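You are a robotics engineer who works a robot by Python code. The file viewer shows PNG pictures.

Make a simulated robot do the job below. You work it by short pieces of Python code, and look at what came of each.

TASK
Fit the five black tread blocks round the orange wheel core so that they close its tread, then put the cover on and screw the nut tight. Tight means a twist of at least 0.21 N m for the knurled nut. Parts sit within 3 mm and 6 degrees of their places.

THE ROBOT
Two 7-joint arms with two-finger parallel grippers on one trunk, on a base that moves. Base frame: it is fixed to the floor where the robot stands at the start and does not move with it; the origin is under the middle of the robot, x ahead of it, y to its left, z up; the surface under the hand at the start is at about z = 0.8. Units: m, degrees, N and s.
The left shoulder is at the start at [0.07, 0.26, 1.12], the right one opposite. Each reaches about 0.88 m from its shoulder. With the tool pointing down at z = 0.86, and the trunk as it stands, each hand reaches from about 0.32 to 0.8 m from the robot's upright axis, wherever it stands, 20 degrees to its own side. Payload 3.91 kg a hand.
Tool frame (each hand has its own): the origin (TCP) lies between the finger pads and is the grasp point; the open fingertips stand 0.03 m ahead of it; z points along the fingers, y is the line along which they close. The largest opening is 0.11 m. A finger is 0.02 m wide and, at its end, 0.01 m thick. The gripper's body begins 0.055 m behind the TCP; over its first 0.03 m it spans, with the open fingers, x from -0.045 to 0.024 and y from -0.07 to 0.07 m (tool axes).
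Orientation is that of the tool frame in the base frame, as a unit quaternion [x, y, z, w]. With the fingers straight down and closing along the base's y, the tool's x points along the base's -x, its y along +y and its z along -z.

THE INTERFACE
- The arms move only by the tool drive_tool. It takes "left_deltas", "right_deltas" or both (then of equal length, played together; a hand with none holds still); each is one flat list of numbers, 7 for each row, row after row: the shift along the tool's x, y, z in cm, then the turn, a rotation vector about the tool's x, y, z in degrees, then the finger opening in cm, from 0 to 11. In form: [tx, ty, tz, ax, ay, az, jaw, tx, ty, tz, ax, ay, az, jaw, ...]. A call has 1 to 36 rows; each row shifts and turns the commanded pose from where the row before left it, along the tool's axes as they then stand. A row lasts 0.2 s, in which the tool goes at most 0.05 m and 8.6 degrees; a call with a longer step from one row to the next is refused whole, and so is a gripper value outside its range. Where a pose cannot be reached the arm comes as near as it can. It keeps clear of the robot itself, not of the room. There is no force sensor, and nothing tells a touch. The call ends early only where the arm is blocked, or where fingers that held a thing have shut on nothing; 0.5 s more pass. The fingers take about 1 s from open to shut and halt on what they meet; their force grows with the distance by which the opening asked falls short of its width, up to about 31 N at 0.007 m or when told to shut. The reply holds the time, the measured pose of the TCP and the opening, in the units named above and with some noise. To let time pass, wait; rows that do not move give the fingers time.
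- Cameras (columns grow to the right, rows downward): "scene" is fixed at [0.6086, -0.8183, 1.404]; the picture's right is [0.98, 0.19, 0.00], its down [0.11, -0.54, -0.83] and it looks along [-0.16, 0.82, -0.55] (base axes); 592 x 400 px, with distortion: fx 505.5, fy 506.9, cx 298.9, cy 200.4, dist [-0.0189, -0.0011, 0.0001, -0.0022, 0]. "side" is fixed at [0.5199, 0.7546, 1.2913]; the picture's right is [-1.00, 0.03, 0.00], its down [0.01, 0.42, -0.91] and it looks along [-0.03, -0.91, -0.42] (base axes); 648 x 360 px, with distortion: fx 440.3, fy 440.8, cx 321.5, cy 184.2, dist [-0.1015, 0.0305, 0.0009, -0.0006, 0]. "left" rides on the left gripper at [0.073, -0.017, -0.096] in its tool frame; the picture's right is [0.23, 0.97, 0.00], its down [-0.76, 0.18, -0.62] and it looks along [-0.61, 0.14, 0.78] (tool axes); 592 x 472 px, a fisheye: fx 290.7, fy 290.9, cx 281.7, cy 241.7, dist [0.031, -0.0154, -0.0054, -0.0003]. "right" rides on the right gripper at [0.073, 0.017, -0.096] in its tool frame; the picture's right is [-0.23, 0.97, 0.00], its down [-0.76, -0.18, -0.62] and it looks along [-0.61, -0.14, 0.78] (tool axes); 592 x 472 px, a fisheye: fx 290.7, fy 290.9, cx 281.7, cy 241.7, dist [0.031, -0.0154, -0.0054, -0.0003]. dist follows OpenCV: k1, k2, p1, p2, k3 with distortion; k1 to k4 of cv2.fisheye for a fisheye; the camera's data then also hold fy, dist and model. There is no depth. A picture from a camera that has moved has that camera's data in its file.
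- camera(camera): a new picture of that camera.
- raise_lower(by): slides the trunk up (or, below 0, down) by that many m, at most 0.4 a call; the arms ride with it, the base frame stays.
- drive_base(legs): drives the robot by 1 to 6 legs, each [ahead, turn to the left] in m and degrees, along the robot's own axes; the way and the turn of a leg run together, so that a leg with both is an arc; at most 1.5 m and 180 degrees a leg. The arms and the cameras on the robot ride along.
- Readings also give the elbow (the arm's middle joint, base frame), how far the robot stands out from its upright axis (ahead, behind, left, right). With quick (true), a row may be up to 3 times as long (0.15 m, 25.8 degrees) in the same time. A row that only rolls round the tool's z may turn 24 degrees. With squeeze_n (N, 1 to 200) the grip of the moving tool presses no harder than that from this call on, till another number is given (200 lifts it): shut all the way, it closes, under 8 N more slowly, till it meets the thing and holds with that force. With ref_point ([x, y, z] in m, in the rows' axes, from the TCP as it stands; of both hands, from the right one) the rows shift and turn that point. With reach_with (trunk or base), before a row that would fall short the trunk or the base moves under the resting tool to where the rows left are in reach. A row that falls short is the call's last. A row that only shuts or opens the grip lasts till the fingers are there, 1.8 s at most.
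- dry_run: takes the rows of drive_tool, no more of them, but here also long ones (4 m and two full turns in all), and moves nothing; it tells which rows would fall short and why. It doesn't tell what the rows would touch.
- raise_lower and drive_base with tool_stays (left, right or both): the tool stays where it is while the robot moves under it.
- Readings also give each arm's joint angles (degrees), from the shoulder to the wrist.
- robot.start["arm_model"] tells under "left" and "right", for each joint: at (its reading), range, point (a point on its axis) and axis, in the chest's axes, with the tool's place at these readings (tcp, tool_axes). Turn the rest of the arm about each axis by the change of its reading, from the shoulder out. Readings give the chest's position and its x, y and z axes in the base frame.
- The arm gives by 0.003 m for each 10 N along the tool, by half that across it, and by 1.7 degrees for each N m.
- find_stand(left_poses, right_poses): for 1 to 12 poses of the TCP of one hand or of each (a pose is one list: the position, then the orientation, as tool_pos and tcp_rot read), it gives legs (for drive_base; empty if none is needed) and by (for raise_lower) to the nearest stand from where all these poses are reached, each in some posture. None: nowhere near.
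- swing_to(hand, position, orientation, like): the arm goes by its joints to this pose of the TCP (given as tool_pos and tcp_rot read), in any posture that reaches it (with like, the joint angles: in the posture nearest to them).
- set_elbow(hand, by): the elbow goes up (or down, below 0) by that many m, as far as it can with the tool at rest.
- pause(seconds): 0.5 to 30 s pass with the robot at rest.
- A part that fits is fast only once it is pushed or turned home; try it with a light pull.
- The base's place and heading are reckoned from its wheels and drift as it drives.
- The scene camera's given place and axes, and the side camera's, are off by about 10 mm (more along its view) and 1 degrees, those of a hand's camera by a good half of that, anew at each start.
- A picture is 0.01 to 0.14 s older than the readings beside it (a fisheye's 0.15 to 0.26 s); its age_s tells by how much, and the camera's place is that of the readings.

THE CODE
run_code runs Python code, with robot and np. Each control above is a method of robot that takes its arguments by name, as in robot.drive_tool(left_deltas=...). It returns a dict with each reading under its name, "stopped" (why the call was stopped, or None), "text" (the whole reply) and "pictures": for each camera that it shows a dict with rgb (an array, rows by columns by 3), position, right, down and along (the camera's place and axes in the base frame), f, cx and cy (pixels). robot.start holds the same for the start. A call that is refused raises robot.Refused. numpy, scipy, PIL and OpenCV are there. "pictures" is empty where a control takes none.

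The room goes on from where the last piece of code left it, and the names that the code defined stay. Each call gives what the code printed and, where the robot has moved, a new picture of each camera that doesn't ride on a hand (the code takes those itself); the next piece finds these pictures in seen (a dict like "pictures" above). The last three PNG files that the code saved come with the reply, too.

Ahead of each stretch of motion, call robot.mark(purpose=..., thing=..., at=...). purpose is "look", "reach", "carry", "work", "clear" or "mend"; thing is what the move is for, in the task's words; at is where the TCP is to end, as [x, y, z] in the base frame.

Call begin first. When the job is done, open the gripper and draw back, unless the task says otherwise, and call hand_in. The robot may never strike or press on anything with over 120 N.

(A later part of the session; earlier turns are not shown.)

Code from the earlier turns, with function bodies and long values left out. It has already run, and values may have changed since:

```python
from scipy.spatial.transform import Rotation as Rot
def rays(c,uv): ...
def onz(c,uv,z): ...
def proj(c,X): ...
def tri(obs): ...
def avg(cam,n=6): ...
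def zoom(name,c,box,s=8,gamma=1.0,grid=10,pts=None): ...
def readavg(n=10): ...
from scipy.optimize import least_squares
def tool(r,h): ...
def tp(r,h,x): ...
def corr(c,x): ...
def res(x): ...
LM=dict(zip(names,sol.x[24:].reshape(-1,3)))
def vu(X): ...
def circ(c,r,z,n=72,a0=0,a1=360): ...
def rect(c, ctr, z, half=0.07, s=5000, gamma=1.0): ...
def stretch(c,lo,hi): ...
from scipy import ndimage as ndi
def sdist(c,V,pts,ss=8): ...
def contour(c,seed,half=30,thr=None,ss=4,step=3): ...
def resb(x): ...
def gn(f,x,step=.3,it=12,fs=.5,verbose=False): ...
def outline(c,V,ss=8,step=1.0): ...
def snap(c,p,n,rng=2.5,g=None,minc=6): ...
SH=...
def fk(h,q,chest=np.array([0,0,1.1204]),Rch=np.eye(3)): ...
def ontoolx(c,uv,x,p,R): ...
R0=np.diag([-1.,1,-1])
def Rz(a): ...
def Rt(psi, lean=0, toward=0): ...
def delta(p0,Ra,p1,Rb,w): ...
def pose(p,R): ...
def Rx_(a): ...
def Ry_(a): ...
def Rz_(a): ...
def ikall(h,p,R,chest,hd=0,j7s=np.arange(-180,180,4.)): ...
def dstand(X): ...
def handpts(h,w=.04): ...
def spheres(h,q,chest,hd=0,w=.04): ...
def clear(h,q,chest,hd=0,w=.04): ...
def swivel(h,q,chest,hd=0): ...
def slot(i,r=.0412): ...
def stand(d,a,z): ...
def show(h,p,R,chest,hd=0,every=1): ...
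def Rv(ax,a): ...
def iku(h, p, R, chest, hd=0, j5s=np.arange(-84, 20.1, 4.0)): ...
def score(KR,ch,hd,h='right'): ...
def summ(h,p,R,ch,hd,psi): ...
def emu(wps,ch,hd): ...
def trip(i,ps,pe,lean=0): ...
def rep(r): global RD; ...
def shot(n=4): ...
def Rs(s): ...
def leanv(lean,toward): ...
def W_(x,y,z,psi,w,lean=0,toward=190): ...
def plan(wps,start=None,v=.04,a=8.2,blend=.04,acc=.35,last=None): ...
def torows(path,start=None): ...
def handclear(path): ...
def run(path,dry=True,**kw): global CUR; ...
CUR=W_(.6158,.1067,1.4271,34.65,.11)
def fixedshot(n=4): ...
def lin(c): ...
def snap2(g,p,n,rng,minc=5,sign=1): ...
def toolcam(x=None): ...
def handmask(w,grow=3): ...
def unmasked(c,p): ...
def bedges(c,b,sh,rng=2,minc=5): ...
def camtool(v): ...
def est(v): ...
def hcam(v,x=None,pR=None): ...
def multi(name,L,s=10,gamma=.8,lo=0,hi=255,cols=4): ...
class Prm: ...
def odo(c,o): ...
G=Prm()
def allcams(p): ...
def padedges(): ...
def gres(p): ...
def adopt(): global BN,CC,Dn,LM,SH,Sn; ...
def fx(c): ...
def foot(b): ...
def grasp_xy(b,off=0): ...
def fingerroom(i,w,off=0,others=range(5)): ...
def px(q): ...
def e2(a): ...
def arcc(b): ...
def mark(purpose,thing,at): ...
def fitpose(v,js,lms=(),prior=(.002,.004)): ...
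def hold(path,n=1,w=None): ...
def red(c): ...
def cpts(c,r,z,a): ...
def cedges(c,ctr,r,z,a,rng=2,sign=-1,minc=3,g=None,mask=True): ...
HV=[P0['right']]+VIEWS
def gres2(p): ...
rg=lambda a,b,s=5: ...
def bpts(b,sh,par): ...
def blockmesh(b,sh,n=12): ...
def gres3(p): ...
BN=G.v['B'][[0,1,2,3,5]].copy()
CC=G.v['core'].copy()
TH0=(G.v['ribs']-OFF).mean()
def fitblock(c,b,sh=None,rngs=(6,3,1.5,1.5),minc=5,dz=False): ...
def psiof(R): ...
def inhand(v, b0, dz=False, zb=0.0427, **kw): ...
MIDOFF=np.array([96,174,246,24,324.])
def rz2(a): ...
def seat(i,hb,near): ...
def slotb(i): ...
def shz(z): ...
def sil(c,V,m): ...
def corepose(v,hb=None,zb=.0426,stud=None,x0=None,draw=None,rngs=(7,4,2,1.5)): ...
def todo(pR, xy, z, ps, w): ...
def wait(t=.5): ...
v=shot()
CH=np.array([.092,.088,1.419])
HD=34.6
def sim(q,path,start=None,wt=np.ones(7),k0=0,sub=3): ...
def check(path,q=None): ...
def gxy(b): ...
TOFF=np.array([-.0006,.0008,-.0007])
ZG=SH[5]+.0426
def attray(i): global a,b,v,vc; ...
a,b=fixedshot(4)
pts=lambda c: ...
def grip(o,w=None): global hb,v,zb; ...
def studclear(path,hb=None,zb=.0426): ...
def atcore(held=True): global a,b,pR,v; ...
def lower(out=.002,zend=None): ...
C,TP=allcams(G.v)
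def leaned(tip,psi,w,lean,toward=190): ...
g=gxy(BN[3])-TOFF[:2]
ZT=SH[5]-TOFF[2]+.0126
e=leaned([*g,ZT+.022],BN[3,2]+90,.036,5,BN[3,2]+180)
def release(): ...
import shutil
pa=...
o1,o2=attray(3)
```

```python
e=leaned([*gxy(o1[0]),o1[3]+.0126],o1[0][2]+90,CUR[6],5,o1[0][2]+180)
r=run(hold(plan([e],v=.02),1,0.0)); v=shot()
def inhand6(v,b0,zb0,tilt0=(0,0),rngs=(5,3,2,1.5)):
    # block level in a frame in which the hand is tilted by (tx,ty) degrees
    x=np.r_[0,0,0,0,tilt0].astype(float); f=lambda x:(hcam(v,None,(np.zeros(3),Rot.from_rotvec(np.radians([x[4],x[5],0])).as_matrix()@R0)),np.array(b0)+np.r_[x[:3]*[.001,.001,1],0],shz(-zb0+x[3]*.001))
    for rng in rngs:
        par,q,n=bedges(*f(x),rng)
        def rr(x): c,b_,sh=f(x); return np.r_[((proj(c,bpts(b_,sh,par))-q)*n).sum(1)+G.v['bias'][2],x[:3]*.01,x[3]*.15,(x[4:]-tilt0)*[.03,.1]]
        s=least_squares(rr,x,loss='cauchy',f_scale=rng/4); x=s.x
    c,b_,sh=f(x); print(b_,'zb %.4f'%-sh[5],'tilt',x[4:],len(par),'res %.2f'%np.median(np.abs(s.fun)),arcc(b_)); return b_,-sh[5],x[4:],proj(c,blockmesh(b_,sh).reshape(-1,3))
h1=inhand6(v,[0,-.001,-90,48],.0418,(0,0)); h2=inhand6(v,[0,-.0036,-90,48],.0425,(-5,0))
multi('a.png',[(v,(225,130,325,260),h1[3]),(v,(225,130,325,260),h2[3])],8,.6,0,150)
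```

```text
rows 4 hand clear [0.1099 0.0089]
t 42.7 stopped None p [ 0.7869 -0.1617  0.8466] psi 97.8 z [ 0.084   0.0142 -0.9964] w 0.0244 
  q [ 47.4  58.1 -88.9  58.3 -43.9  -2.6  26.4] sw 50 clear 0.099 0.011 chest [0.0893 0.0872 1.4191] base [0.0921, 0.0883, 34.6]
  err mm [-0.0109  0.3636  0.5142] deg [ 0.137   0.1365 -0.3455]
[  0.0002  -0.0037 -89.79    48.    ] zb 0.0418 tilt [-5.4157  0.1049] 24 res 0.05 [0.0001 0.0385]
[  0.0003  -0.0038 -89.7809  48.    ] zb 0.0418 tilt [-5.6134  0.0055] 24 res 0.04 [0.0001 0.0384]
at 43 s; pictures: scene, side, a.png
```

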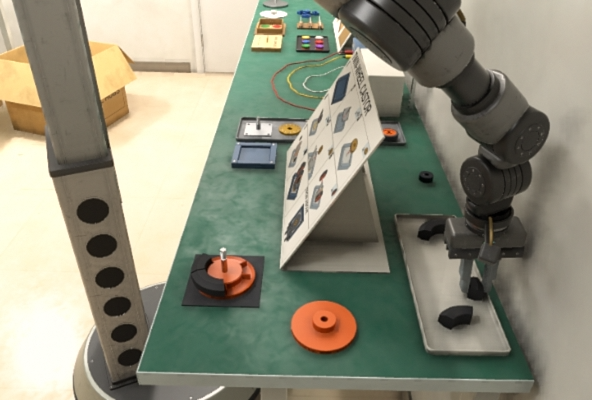

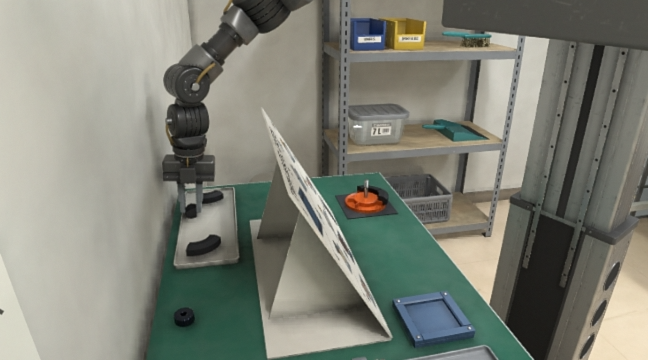

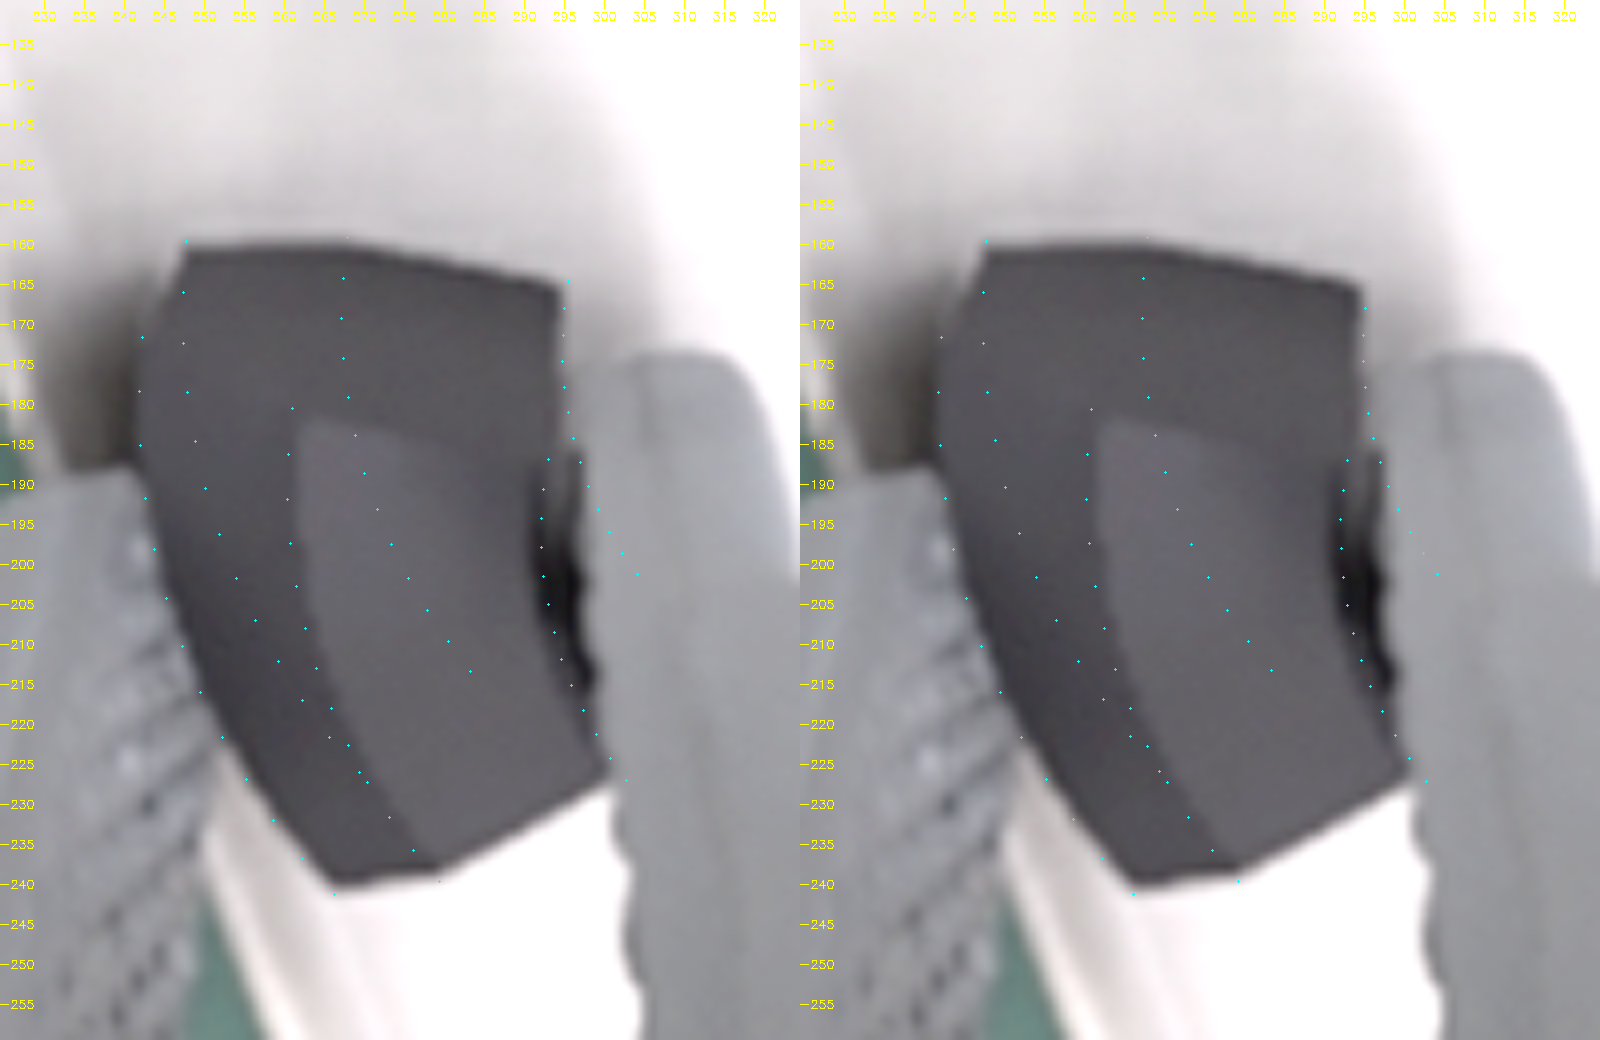

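```python
hb,zb,tl,_=h1; xy,ps=seat(3,hb,116); o=e2(TH0+MIDOFF[3]); print(xy,ps); COFF=np.array([-.0006,.0014,-.0005])
e=W_(*(xy+.004*o-COFF[:2]),.874,ps,0,3,TH0+MIDOFF[3]+180)
pa=plan([CUR*[1,1,1,1,1,1,0]+[-.004,0,.046,0,0,0,0],W_(.66,-.255,.892,103,0,4.5,193),W_(.50,-.235,.888,112,0,3.5,202),e],blend=.05); Q=check(pa); print(studclear(pa,hb))
mark('carry','black tread block',[*xy,.8515])
r=run(hold(pa,3)); atcore()
h1=inhand6(v,hb,zb,tl); multi('c.png',[(v,(225,130,325,260),h1[3])],8,.6,0,200)
```

```text
[ 0.4089 -0.191 ] 115.66315073090755
predicted: rows 13 min clear [0.0379 0.0101] at [9 0] end q [  8.  75. -94. 123.  -2. -48.  11.] sw [51, 46, 32, 18, 9]
0.0101
rows 16 hand clear [0.0379 0.0101]
t 46.0 stopped None p [ 0.4124 -0.1894  0.874 ] psi 115.7 z [ 0.0431  0.0272 -0.9987] w 0.0243 
  q [  19.3   75.2 -107.5  123.5    0.9  -48.1   12.7] sw 7 clear 0.043 0.292 chest [0.0917 0.0884 1.4179] base [0.0921, 0.0883, 34.6]
  err mm [-0.7473  1.2436  0.    ] deg [0.251  0.2279 0.0186]
shift mm [-1.9282  0.3591  1.1269] deg [-0.0499 -0.0412 -0.0004] n [34, 18, 1] res 0.31 tcp [ 0.4107 -0.19    0.8752] psi -244.30 minus cmd [-2.4457  0.6473  1.1721]
from seat: outward 2.01 sideways 0.13 turn 0.04 z 0.8752
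[ -0.0001  -0.0031 -89.7999  48.    ] zb 0.0417 tilt [-4.428  0.512] 24 res 0.10 [-0.0002  0.0392]
at 46 s; pictures: scene, side, a.png, b.png, c.png
```

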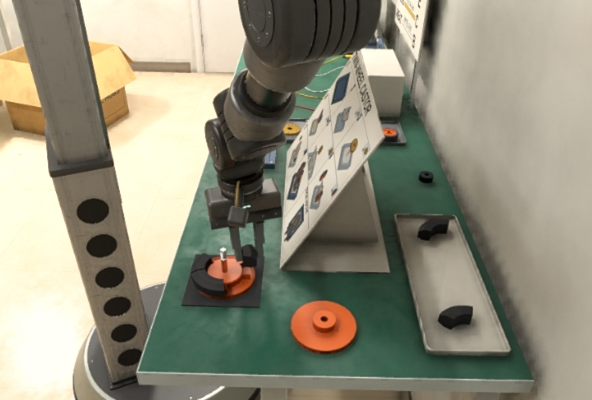

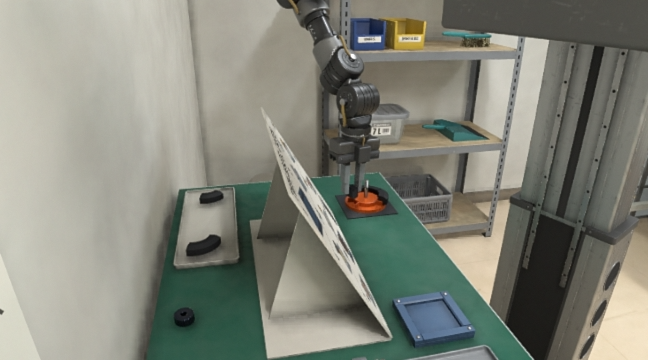

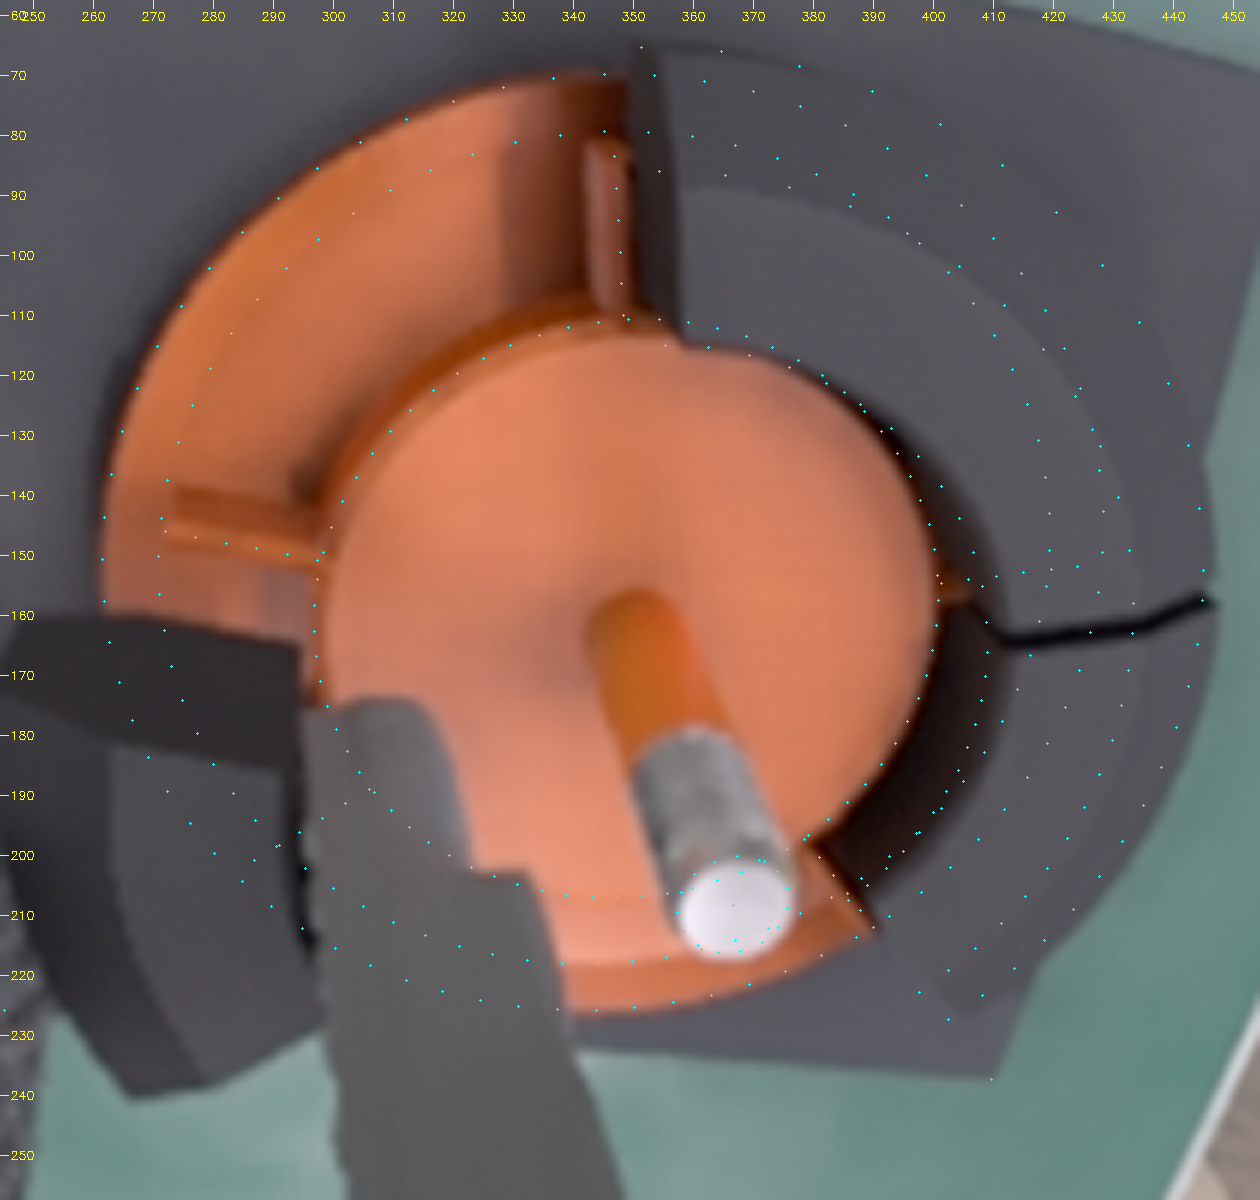

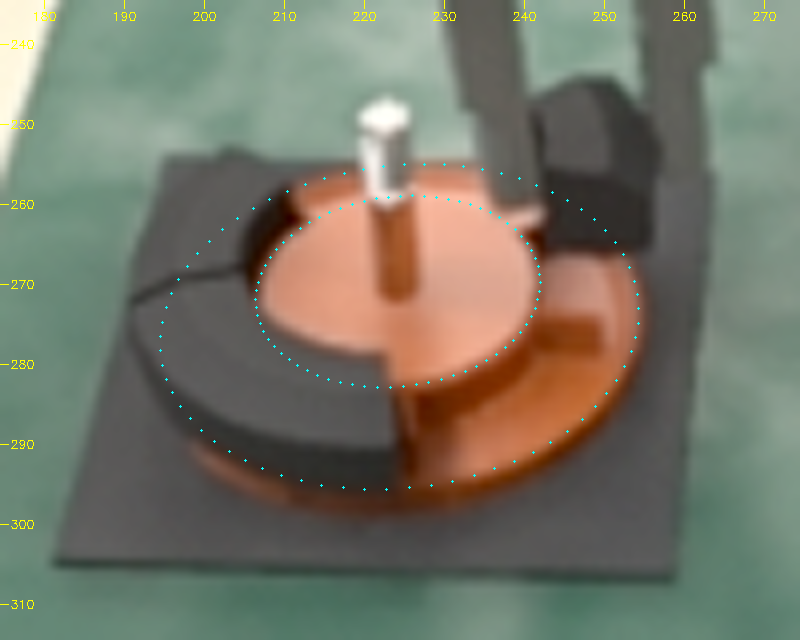

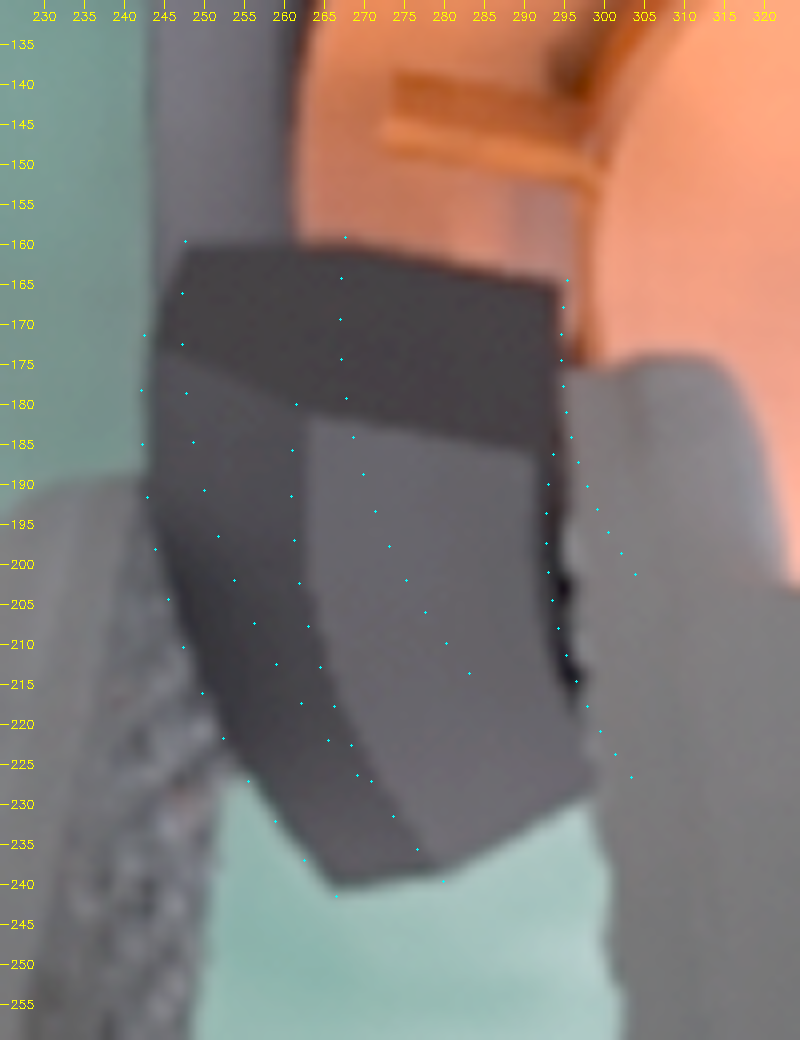

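```python
def todo(pR,xy,z,ps,w):
    p,R=pR; s=W_(*(CUR[:3]+np.r_[xy,z]-p),CUR[3]+(ps-psiof(R)+180)%360-180,w); s[4:6]=CUR[4:6]; return s
xy=CC+.0401*o
r=lower(.0018,.8518); atcore()
```

```text
rows 6 hand clear [0.0427 0.3748]
t 47.3 stopped None p [ 0.4127 -0.1896  0.8518] psi 115.8 z [ 0.0443  0.0218 -0.9988] w 0.0243 
  q [  18.3   72.2 -107.3  119.2    1.6  -46.7   13. ] sw 6 clear 0.031 0.291 chest [0.0917 0.0886 1.4179] base [0.0921, 0.0883, 34.6]
  err mm [-0.0937  1.1005  1.1721] deg [-0.0708  0.1541  0.2049]
shift mm [-1.6234  0.119   1.956 ] deg [-0.0428 -0.0267 -0.0002] n [25, 18, 2] res 0.22 tcp [ 0.4111 -0.1901  0.8531] psi -244.29 minus cmd [-1.6577  0.5822  2.5086]
from seat: outward 0.78 sideways -0.40 turn 0.05 z 0.8531
at 47 s; pictures: scene, side, a.png, b.png
```

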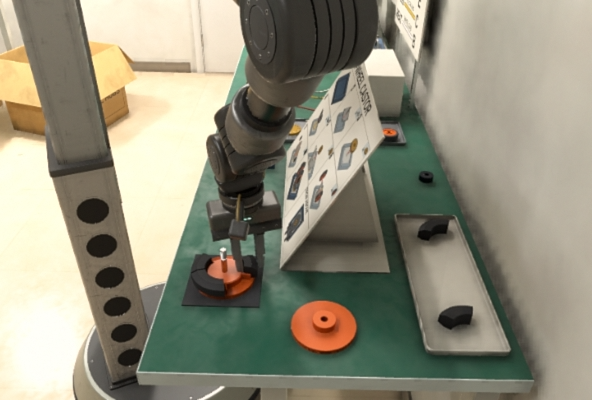

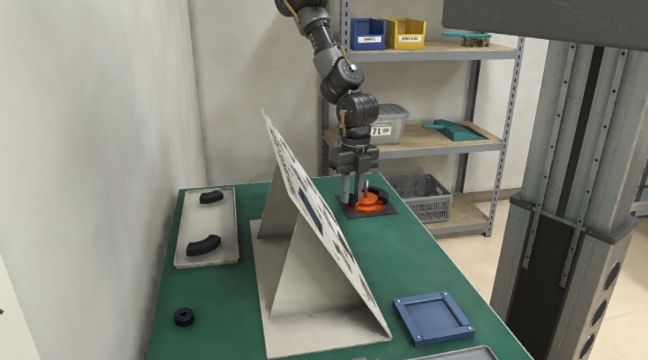

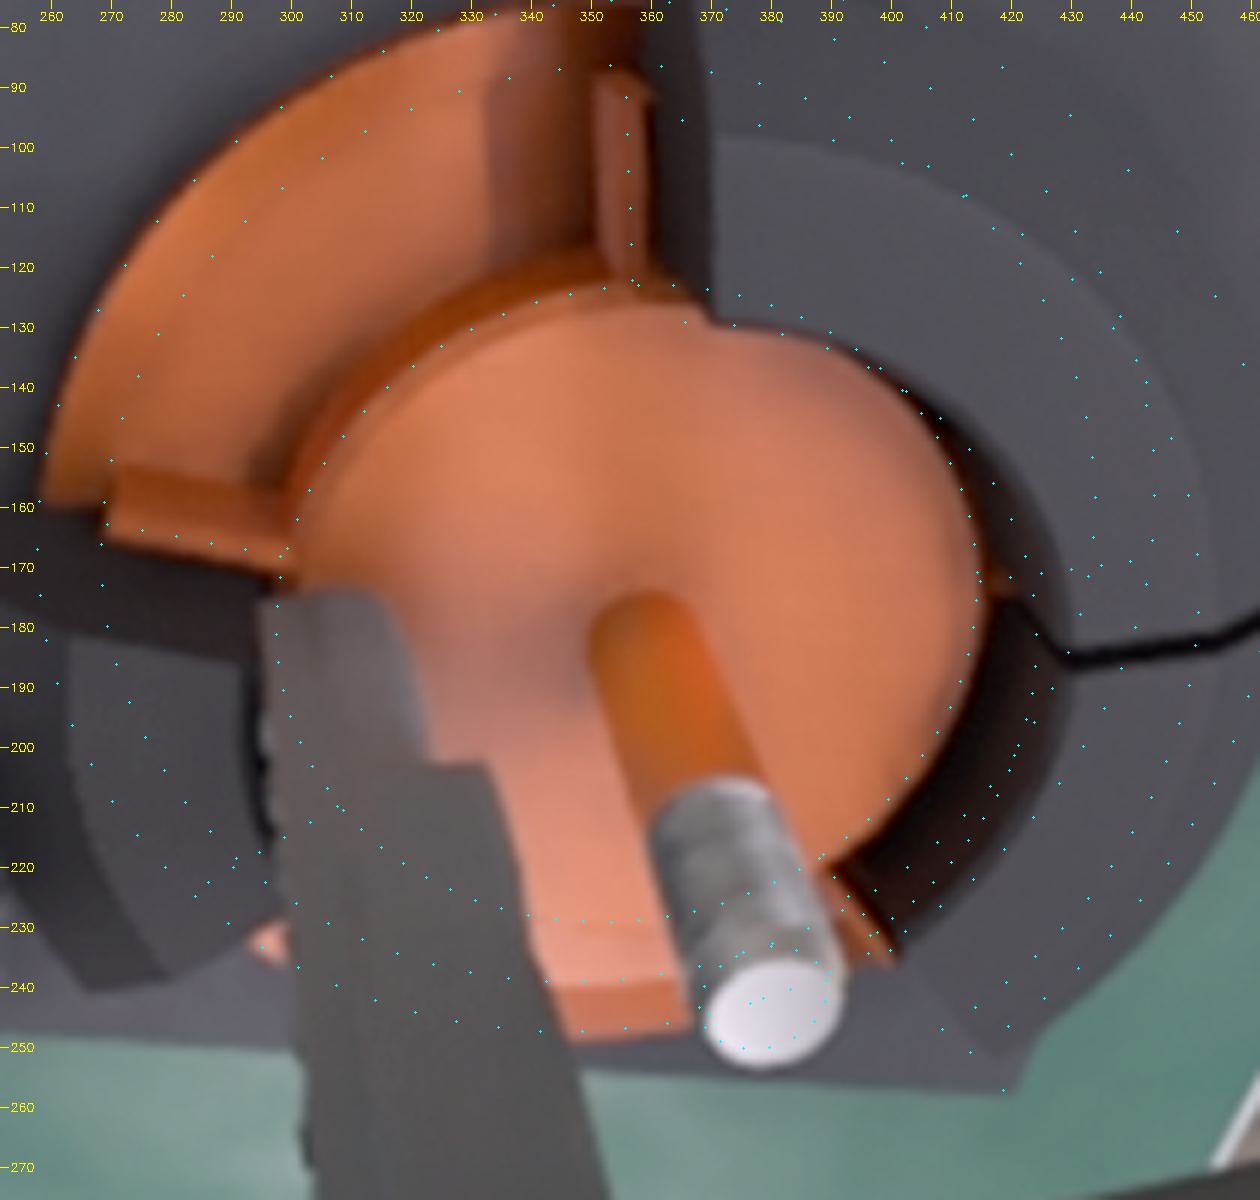

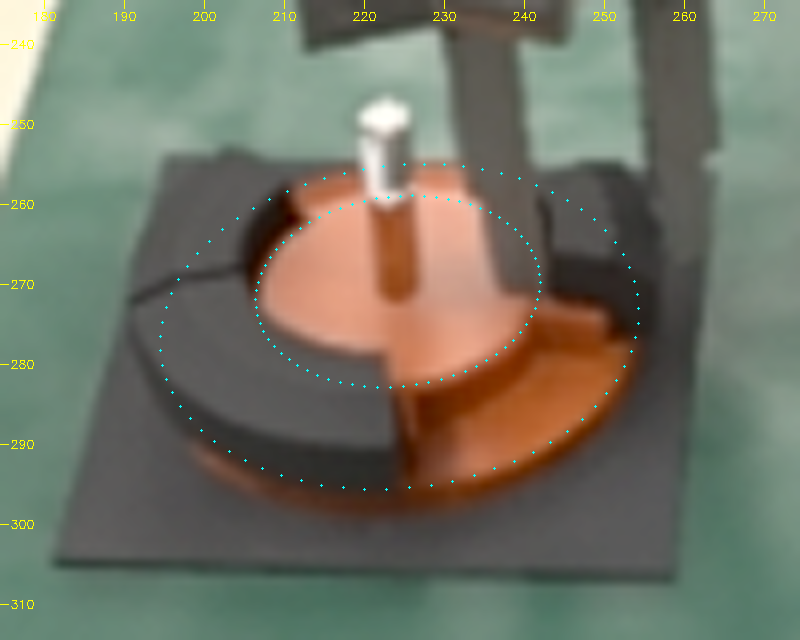

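```python
def release(w=.034):
    mark('clear','black tread block',[*CUR[:2],.89])
    return run(hold([CUR],1,w)[1:],dry=False)
release(.031); PLACED=[2,1,3]
g=gxy(BN[0])-TOFF[:2]
pa=plan([CUR+[0,0,.046,0,0,0,0],W_(.50,-.25,.895,100,.036),W_(.69,-.27,.89,70,.039),W_(.757,-.17,.885,55,.039),W_(g[0]+.008,g[1]-.035,.882,42,.039),W_(*g,.868,BN[0,2]-90,.039)],blend=.05); Q=check(pa); print(studclear(pa))
c=np.array([clear('right',q,CH,HD) for q in Q]).min(0); assert c[0]>.025 and c[1]>.015
mark('reach','black tread block',[*g,ZG])
r=run(hold(pa,3)); o1,o2=attray(0)
multi('b.png',[(a,(185,245,265,305),pts(a)),(b,(325,170,405,230),pts(b))],10,.6,0,255,1)
```

```text
rows 1 hand clear [0.0291 0.3764]
t 48.1 stopped None p [ 0.4132 -0.1891  0.8521] psi 115.7 z [ 0.0481  0.024  -0.9986] w 0.0306 
  q [  18.4   72.2 -107.2  119.1    1.3  -46.6   13.2] sw 6 clear 0.028 0.291 chest [0.0914 0.0886 1.4179] base [0.0921, 0.0883, 34.6]
  err mm [0.4063 1.6005 1.4721] deg [ 0.0637 -0.0624  0.1085]
predicted: rows 18 min clear [0.0356 0.0303] at [ 0 16] end q [ 59.  48. -99.  75. -53. -11. 110.] sw [5, 16, 29, 38, 47, 55]
0.0058
rows 21 hand clear [0.0356 0.034 ]
t 52.3 stopped None p [ 0.7252 -0.0049  0.8685] psi 39.0 z [-0.0026  0.0012 -1.    ] w 0.0393 
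  q [ 51.8  48.7 -83.5  72.9 -60.4 -16.2 104. ] sw 67 clear 0.063 0.025 chest [0.0918 0.0884 1.4179] base [0.0921, 0.0883, 34.6]
  err mm [-0.3032 -0.293   0.5   ] deg [ 0.0696  0.1463 -0.076 ]
in command frame (array([  0.7253,  -0.0029, 128.7569,  96.0004]), 50, 0.12, 0.8036) [0.0005 0.0008]
  free z (array([  0.7255,  -0.0028, 128.7565,  96.0004]), 50, 0.09, 0.8031) [0.0007 0.0009]
at 52 s; pictures: scene, side, a.png, b.png
```

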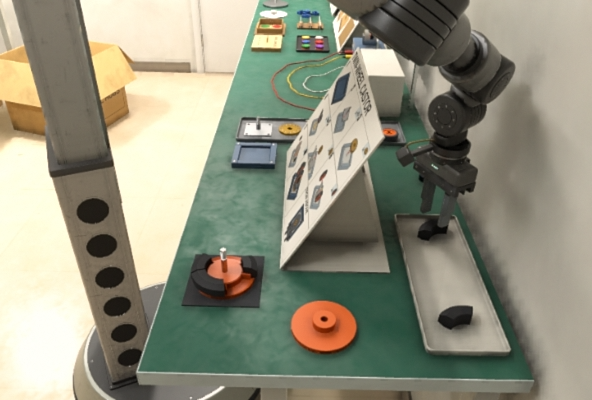

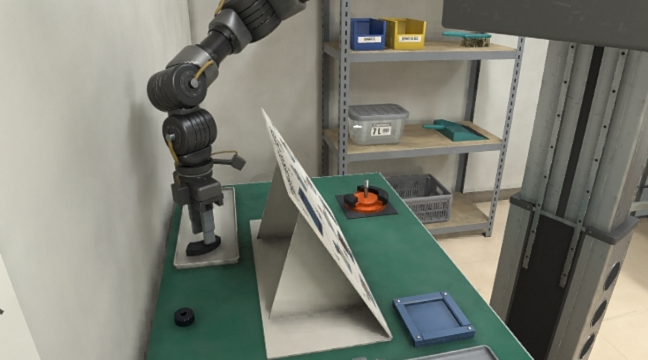

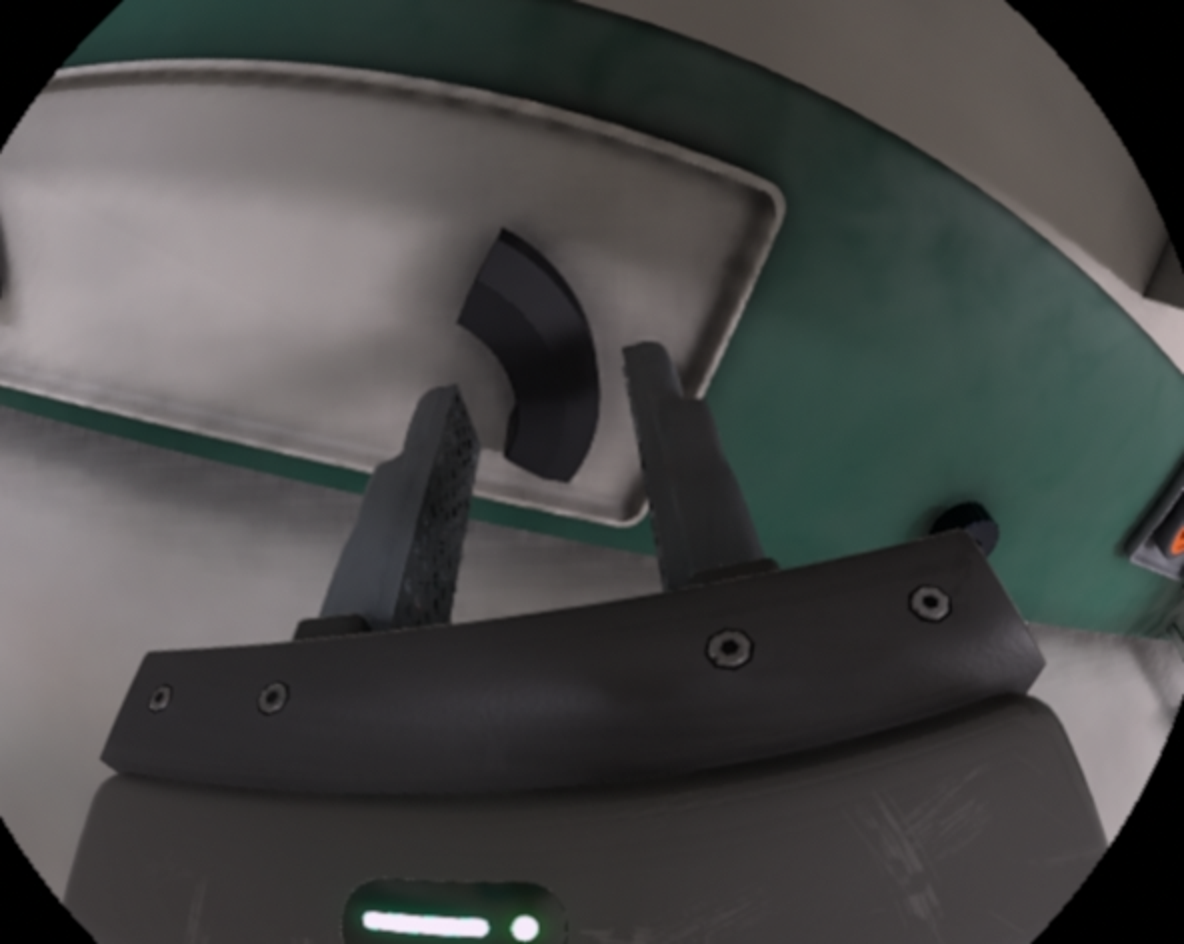

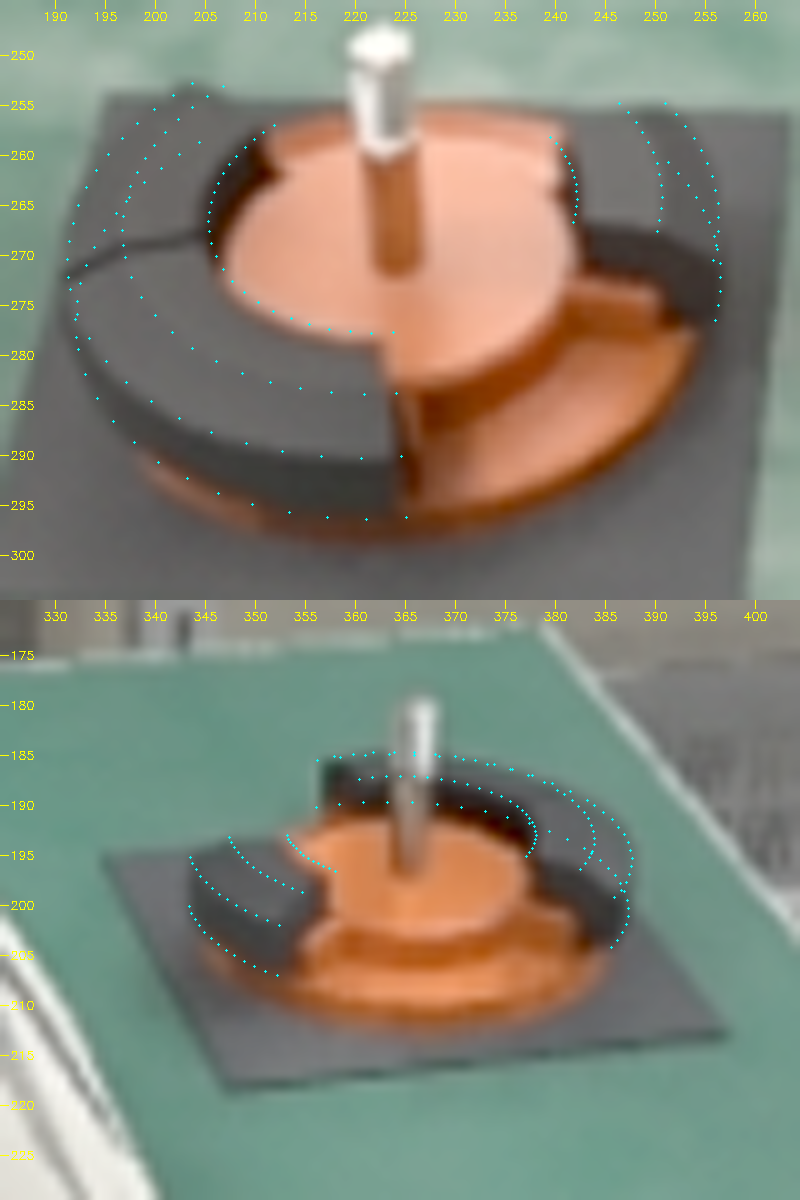

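```python
grip((o2[0],0,0,.8034))
zb=-inhand(v,hb,True,zb)[3]; zb=(zb+.0426)/2; hb=inhand(v,hb,False,zb)[0]
xy,ps=seat(0,hb,8); o=e2(TH0+MIDOFF[0]); print(xy,ps,zb); COFF=np.array([-.001,.001,0])
pa=plan([W_(*CUR[:2],.892,CUR[3],0),W_(.752,-.17,.895,42,0),W_(.69,-.265,.895,42,0),W_(.52,-.26,.895,28,0),W_(.425,-.165,.895,12,0),W_(xy[0]+.012,xy[1]+.008,.89,ps,0),W_(*(xy+.003*o-COFF[:2]),.880,ps,0)],blend=.05); Q=check(pa); print(studclear(pa,hb))
def dense(pa,n=5): A=np.vstack([CUR,pa]); t=np.linspace(0,len(pa),len(pa)*n+1); return np.stack([np.interp(t,range(len(A)),A[:,j]) for j in range(7)],1)
def loadclear(pa,X): return round(min(dstand(X@(Rs(s)@R0).T+s[:3]).min() for s in dense(pa)),4)
print(studclear(dense(pa),hb),loadclear(pa,blockmesh(hb,shz(-zb)).reshape(-1,3)),handclear(dense(pa)))
pb=plan([W_(*CUR[:2],.892,CUR[3],0),W_(.752,-.17,.90,42,0),W_(.69,-.265,.91,42,0),W_(.52,-.26,.925,28,0),W_(xy[0]+.005,xy[1]+.004,.928,ps,0),W_(*(xy+.003*o-COFF[:2]),.880,ps,0)],blend=.035); Q=check(pb)
print(studclear(dense(pb),hb),loadclear(pb,blockmesh(hb,shz(-zb)).reshape(-1,3)),handclear(dense(pb)))
```

```text
rows 4 hand clear [0.0658 0.0351]
t 53.8 stopped None p [ 0.7264 -0.0039  0.8461] psi 38.6 z [ 0.0019  0.0007 -1.    ] w 0.0242 
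  q [ 50.   46.5 -83.8  68.5 -57.4 -15.8 101.8] sw 66 clear 0.075 0.027 chest [0.0917 0.0885 1.4179] base [0.0921, 0.0883, 34.6]
  err mm [ 0.2206 -0.1768  0.1   ] deg [ 0.038  -0.1081 -0.1115]
(array([-0.    ,  0.0007, 90.8357, 96.0004]), 31, 0.28, -0.0426) [ 0.0006 -0.0415]
(array([-0.0003,  0.0008, 90.6971, 96.0004]), 30, 0.1, -0.042) [ 0.0002 -0.0414]
[ 0.3686 -0.1665] 7.1137703714116185 0.042300000000000004
predicted: rows 19 min clear [0.0413 0.0256] at [14  1] end q [  3.  71. -89. 128.  -8. -57. 124.] sw [66, 61, 51, 37, 24, 22, 8]
0.0159
0.0159 0.0204 [0.0399 0.0351]
predicted: rows 20 min clear [0.0481 0.0254] at [3 1] end q [  4.  71. -90. 128.  -8. -57. 124.] sw [66, 61, 52, 39, 25, 16, 8]
0.0144 0.0511 [0.0479 0.0351]
at 54 s; pictures: scene, side, a.png
```

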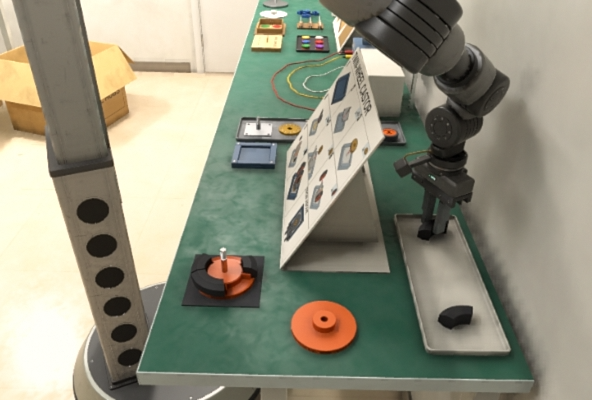

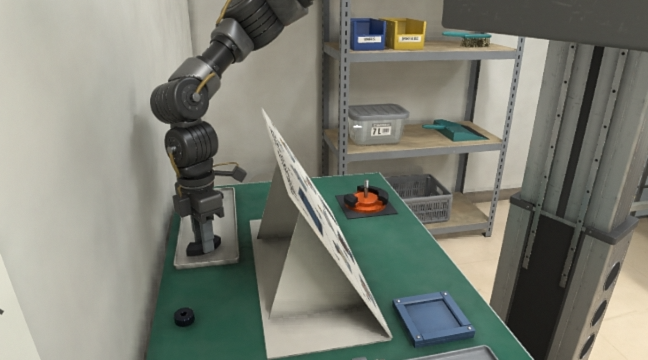

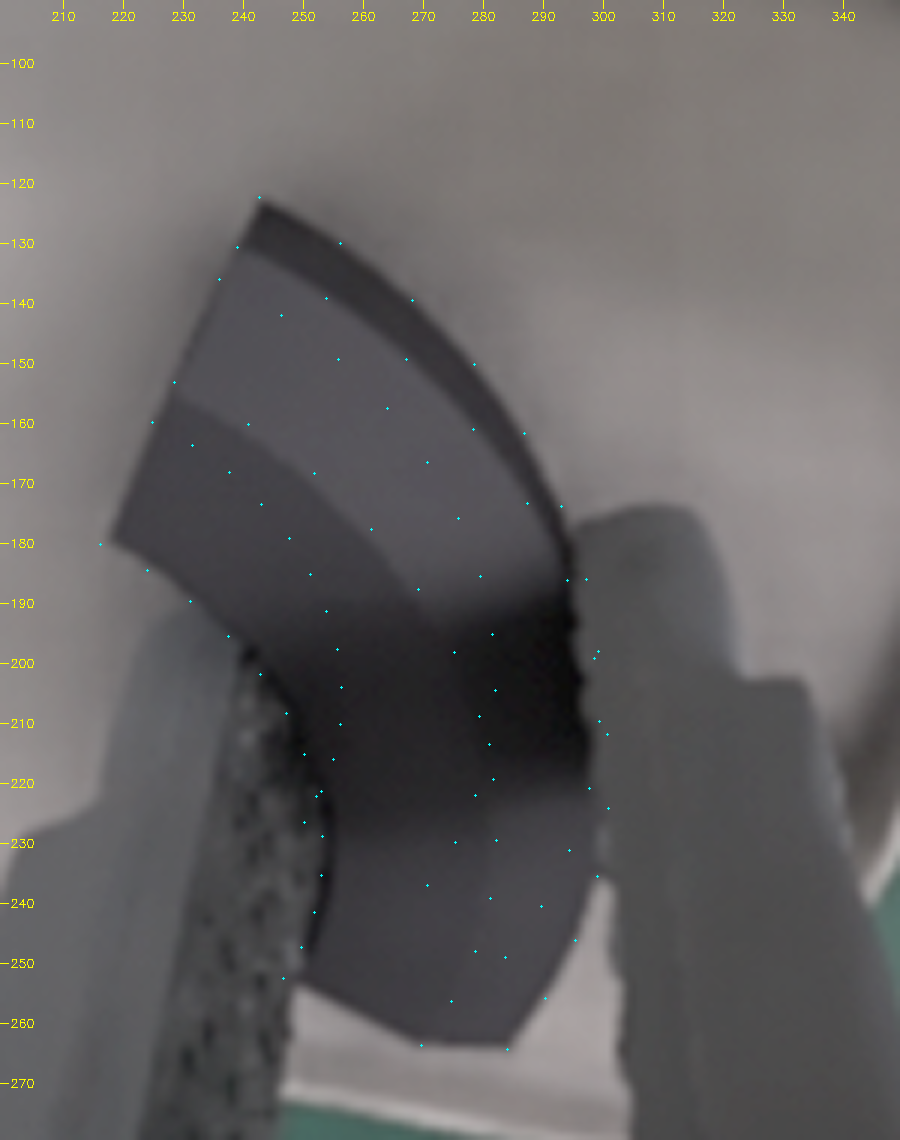

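```python
zb=.0421; hb=inhand(v,hb,False,zb)[0]; xy,ps=seat(0,hb,8)
mark('carry','black tread block',[*xy,.851])
r=run(hold(pb,3)); atcore(); print(hb,inhand(v,hb,False,zb,rngs=(2,1.5)))
```

```text
rows 23 hand clear [0.0481 0.0351]
t 58.5 stopped None p [ 0.37   -0.1646  0.8814] psi 7.1 z [-0.0042  0.0037 -1.    ] w 0.0241 
  q [  13.4   70.6 -101.5  127.6   -4.5  -56.1  125. ] sw 5 clear 0.092 0.299 chest [0.0919 0.0883 1.4189] base [0.0921, 0.0883, 34.6]
  err mm [ 0.7631 -0.0731  1.4   ] deg [ 0.2145  0.243  -0.004 ]
shift mm [ 1.4916 -0.101  -2.5255] deg [0.0326 0.0136 0.0005] n [13, 2, 0] res 0.10 tcp [ 0.3708 -0.1647  0.8775] psi 7.16 minus cmd [ 1.6063 -0.2048 -2.5197]
from seat: outward 1.50 sideways -2.33 turn 0.05 z 0.8775
[-0.0003  0.0008 90.7581 96.0004] (array([-0.0002,  0.0008, 90.4313, 96.0004]), 21, 0.11, -0.0421)
at 59 s; pictures: scene, side, a.png, b.png
```

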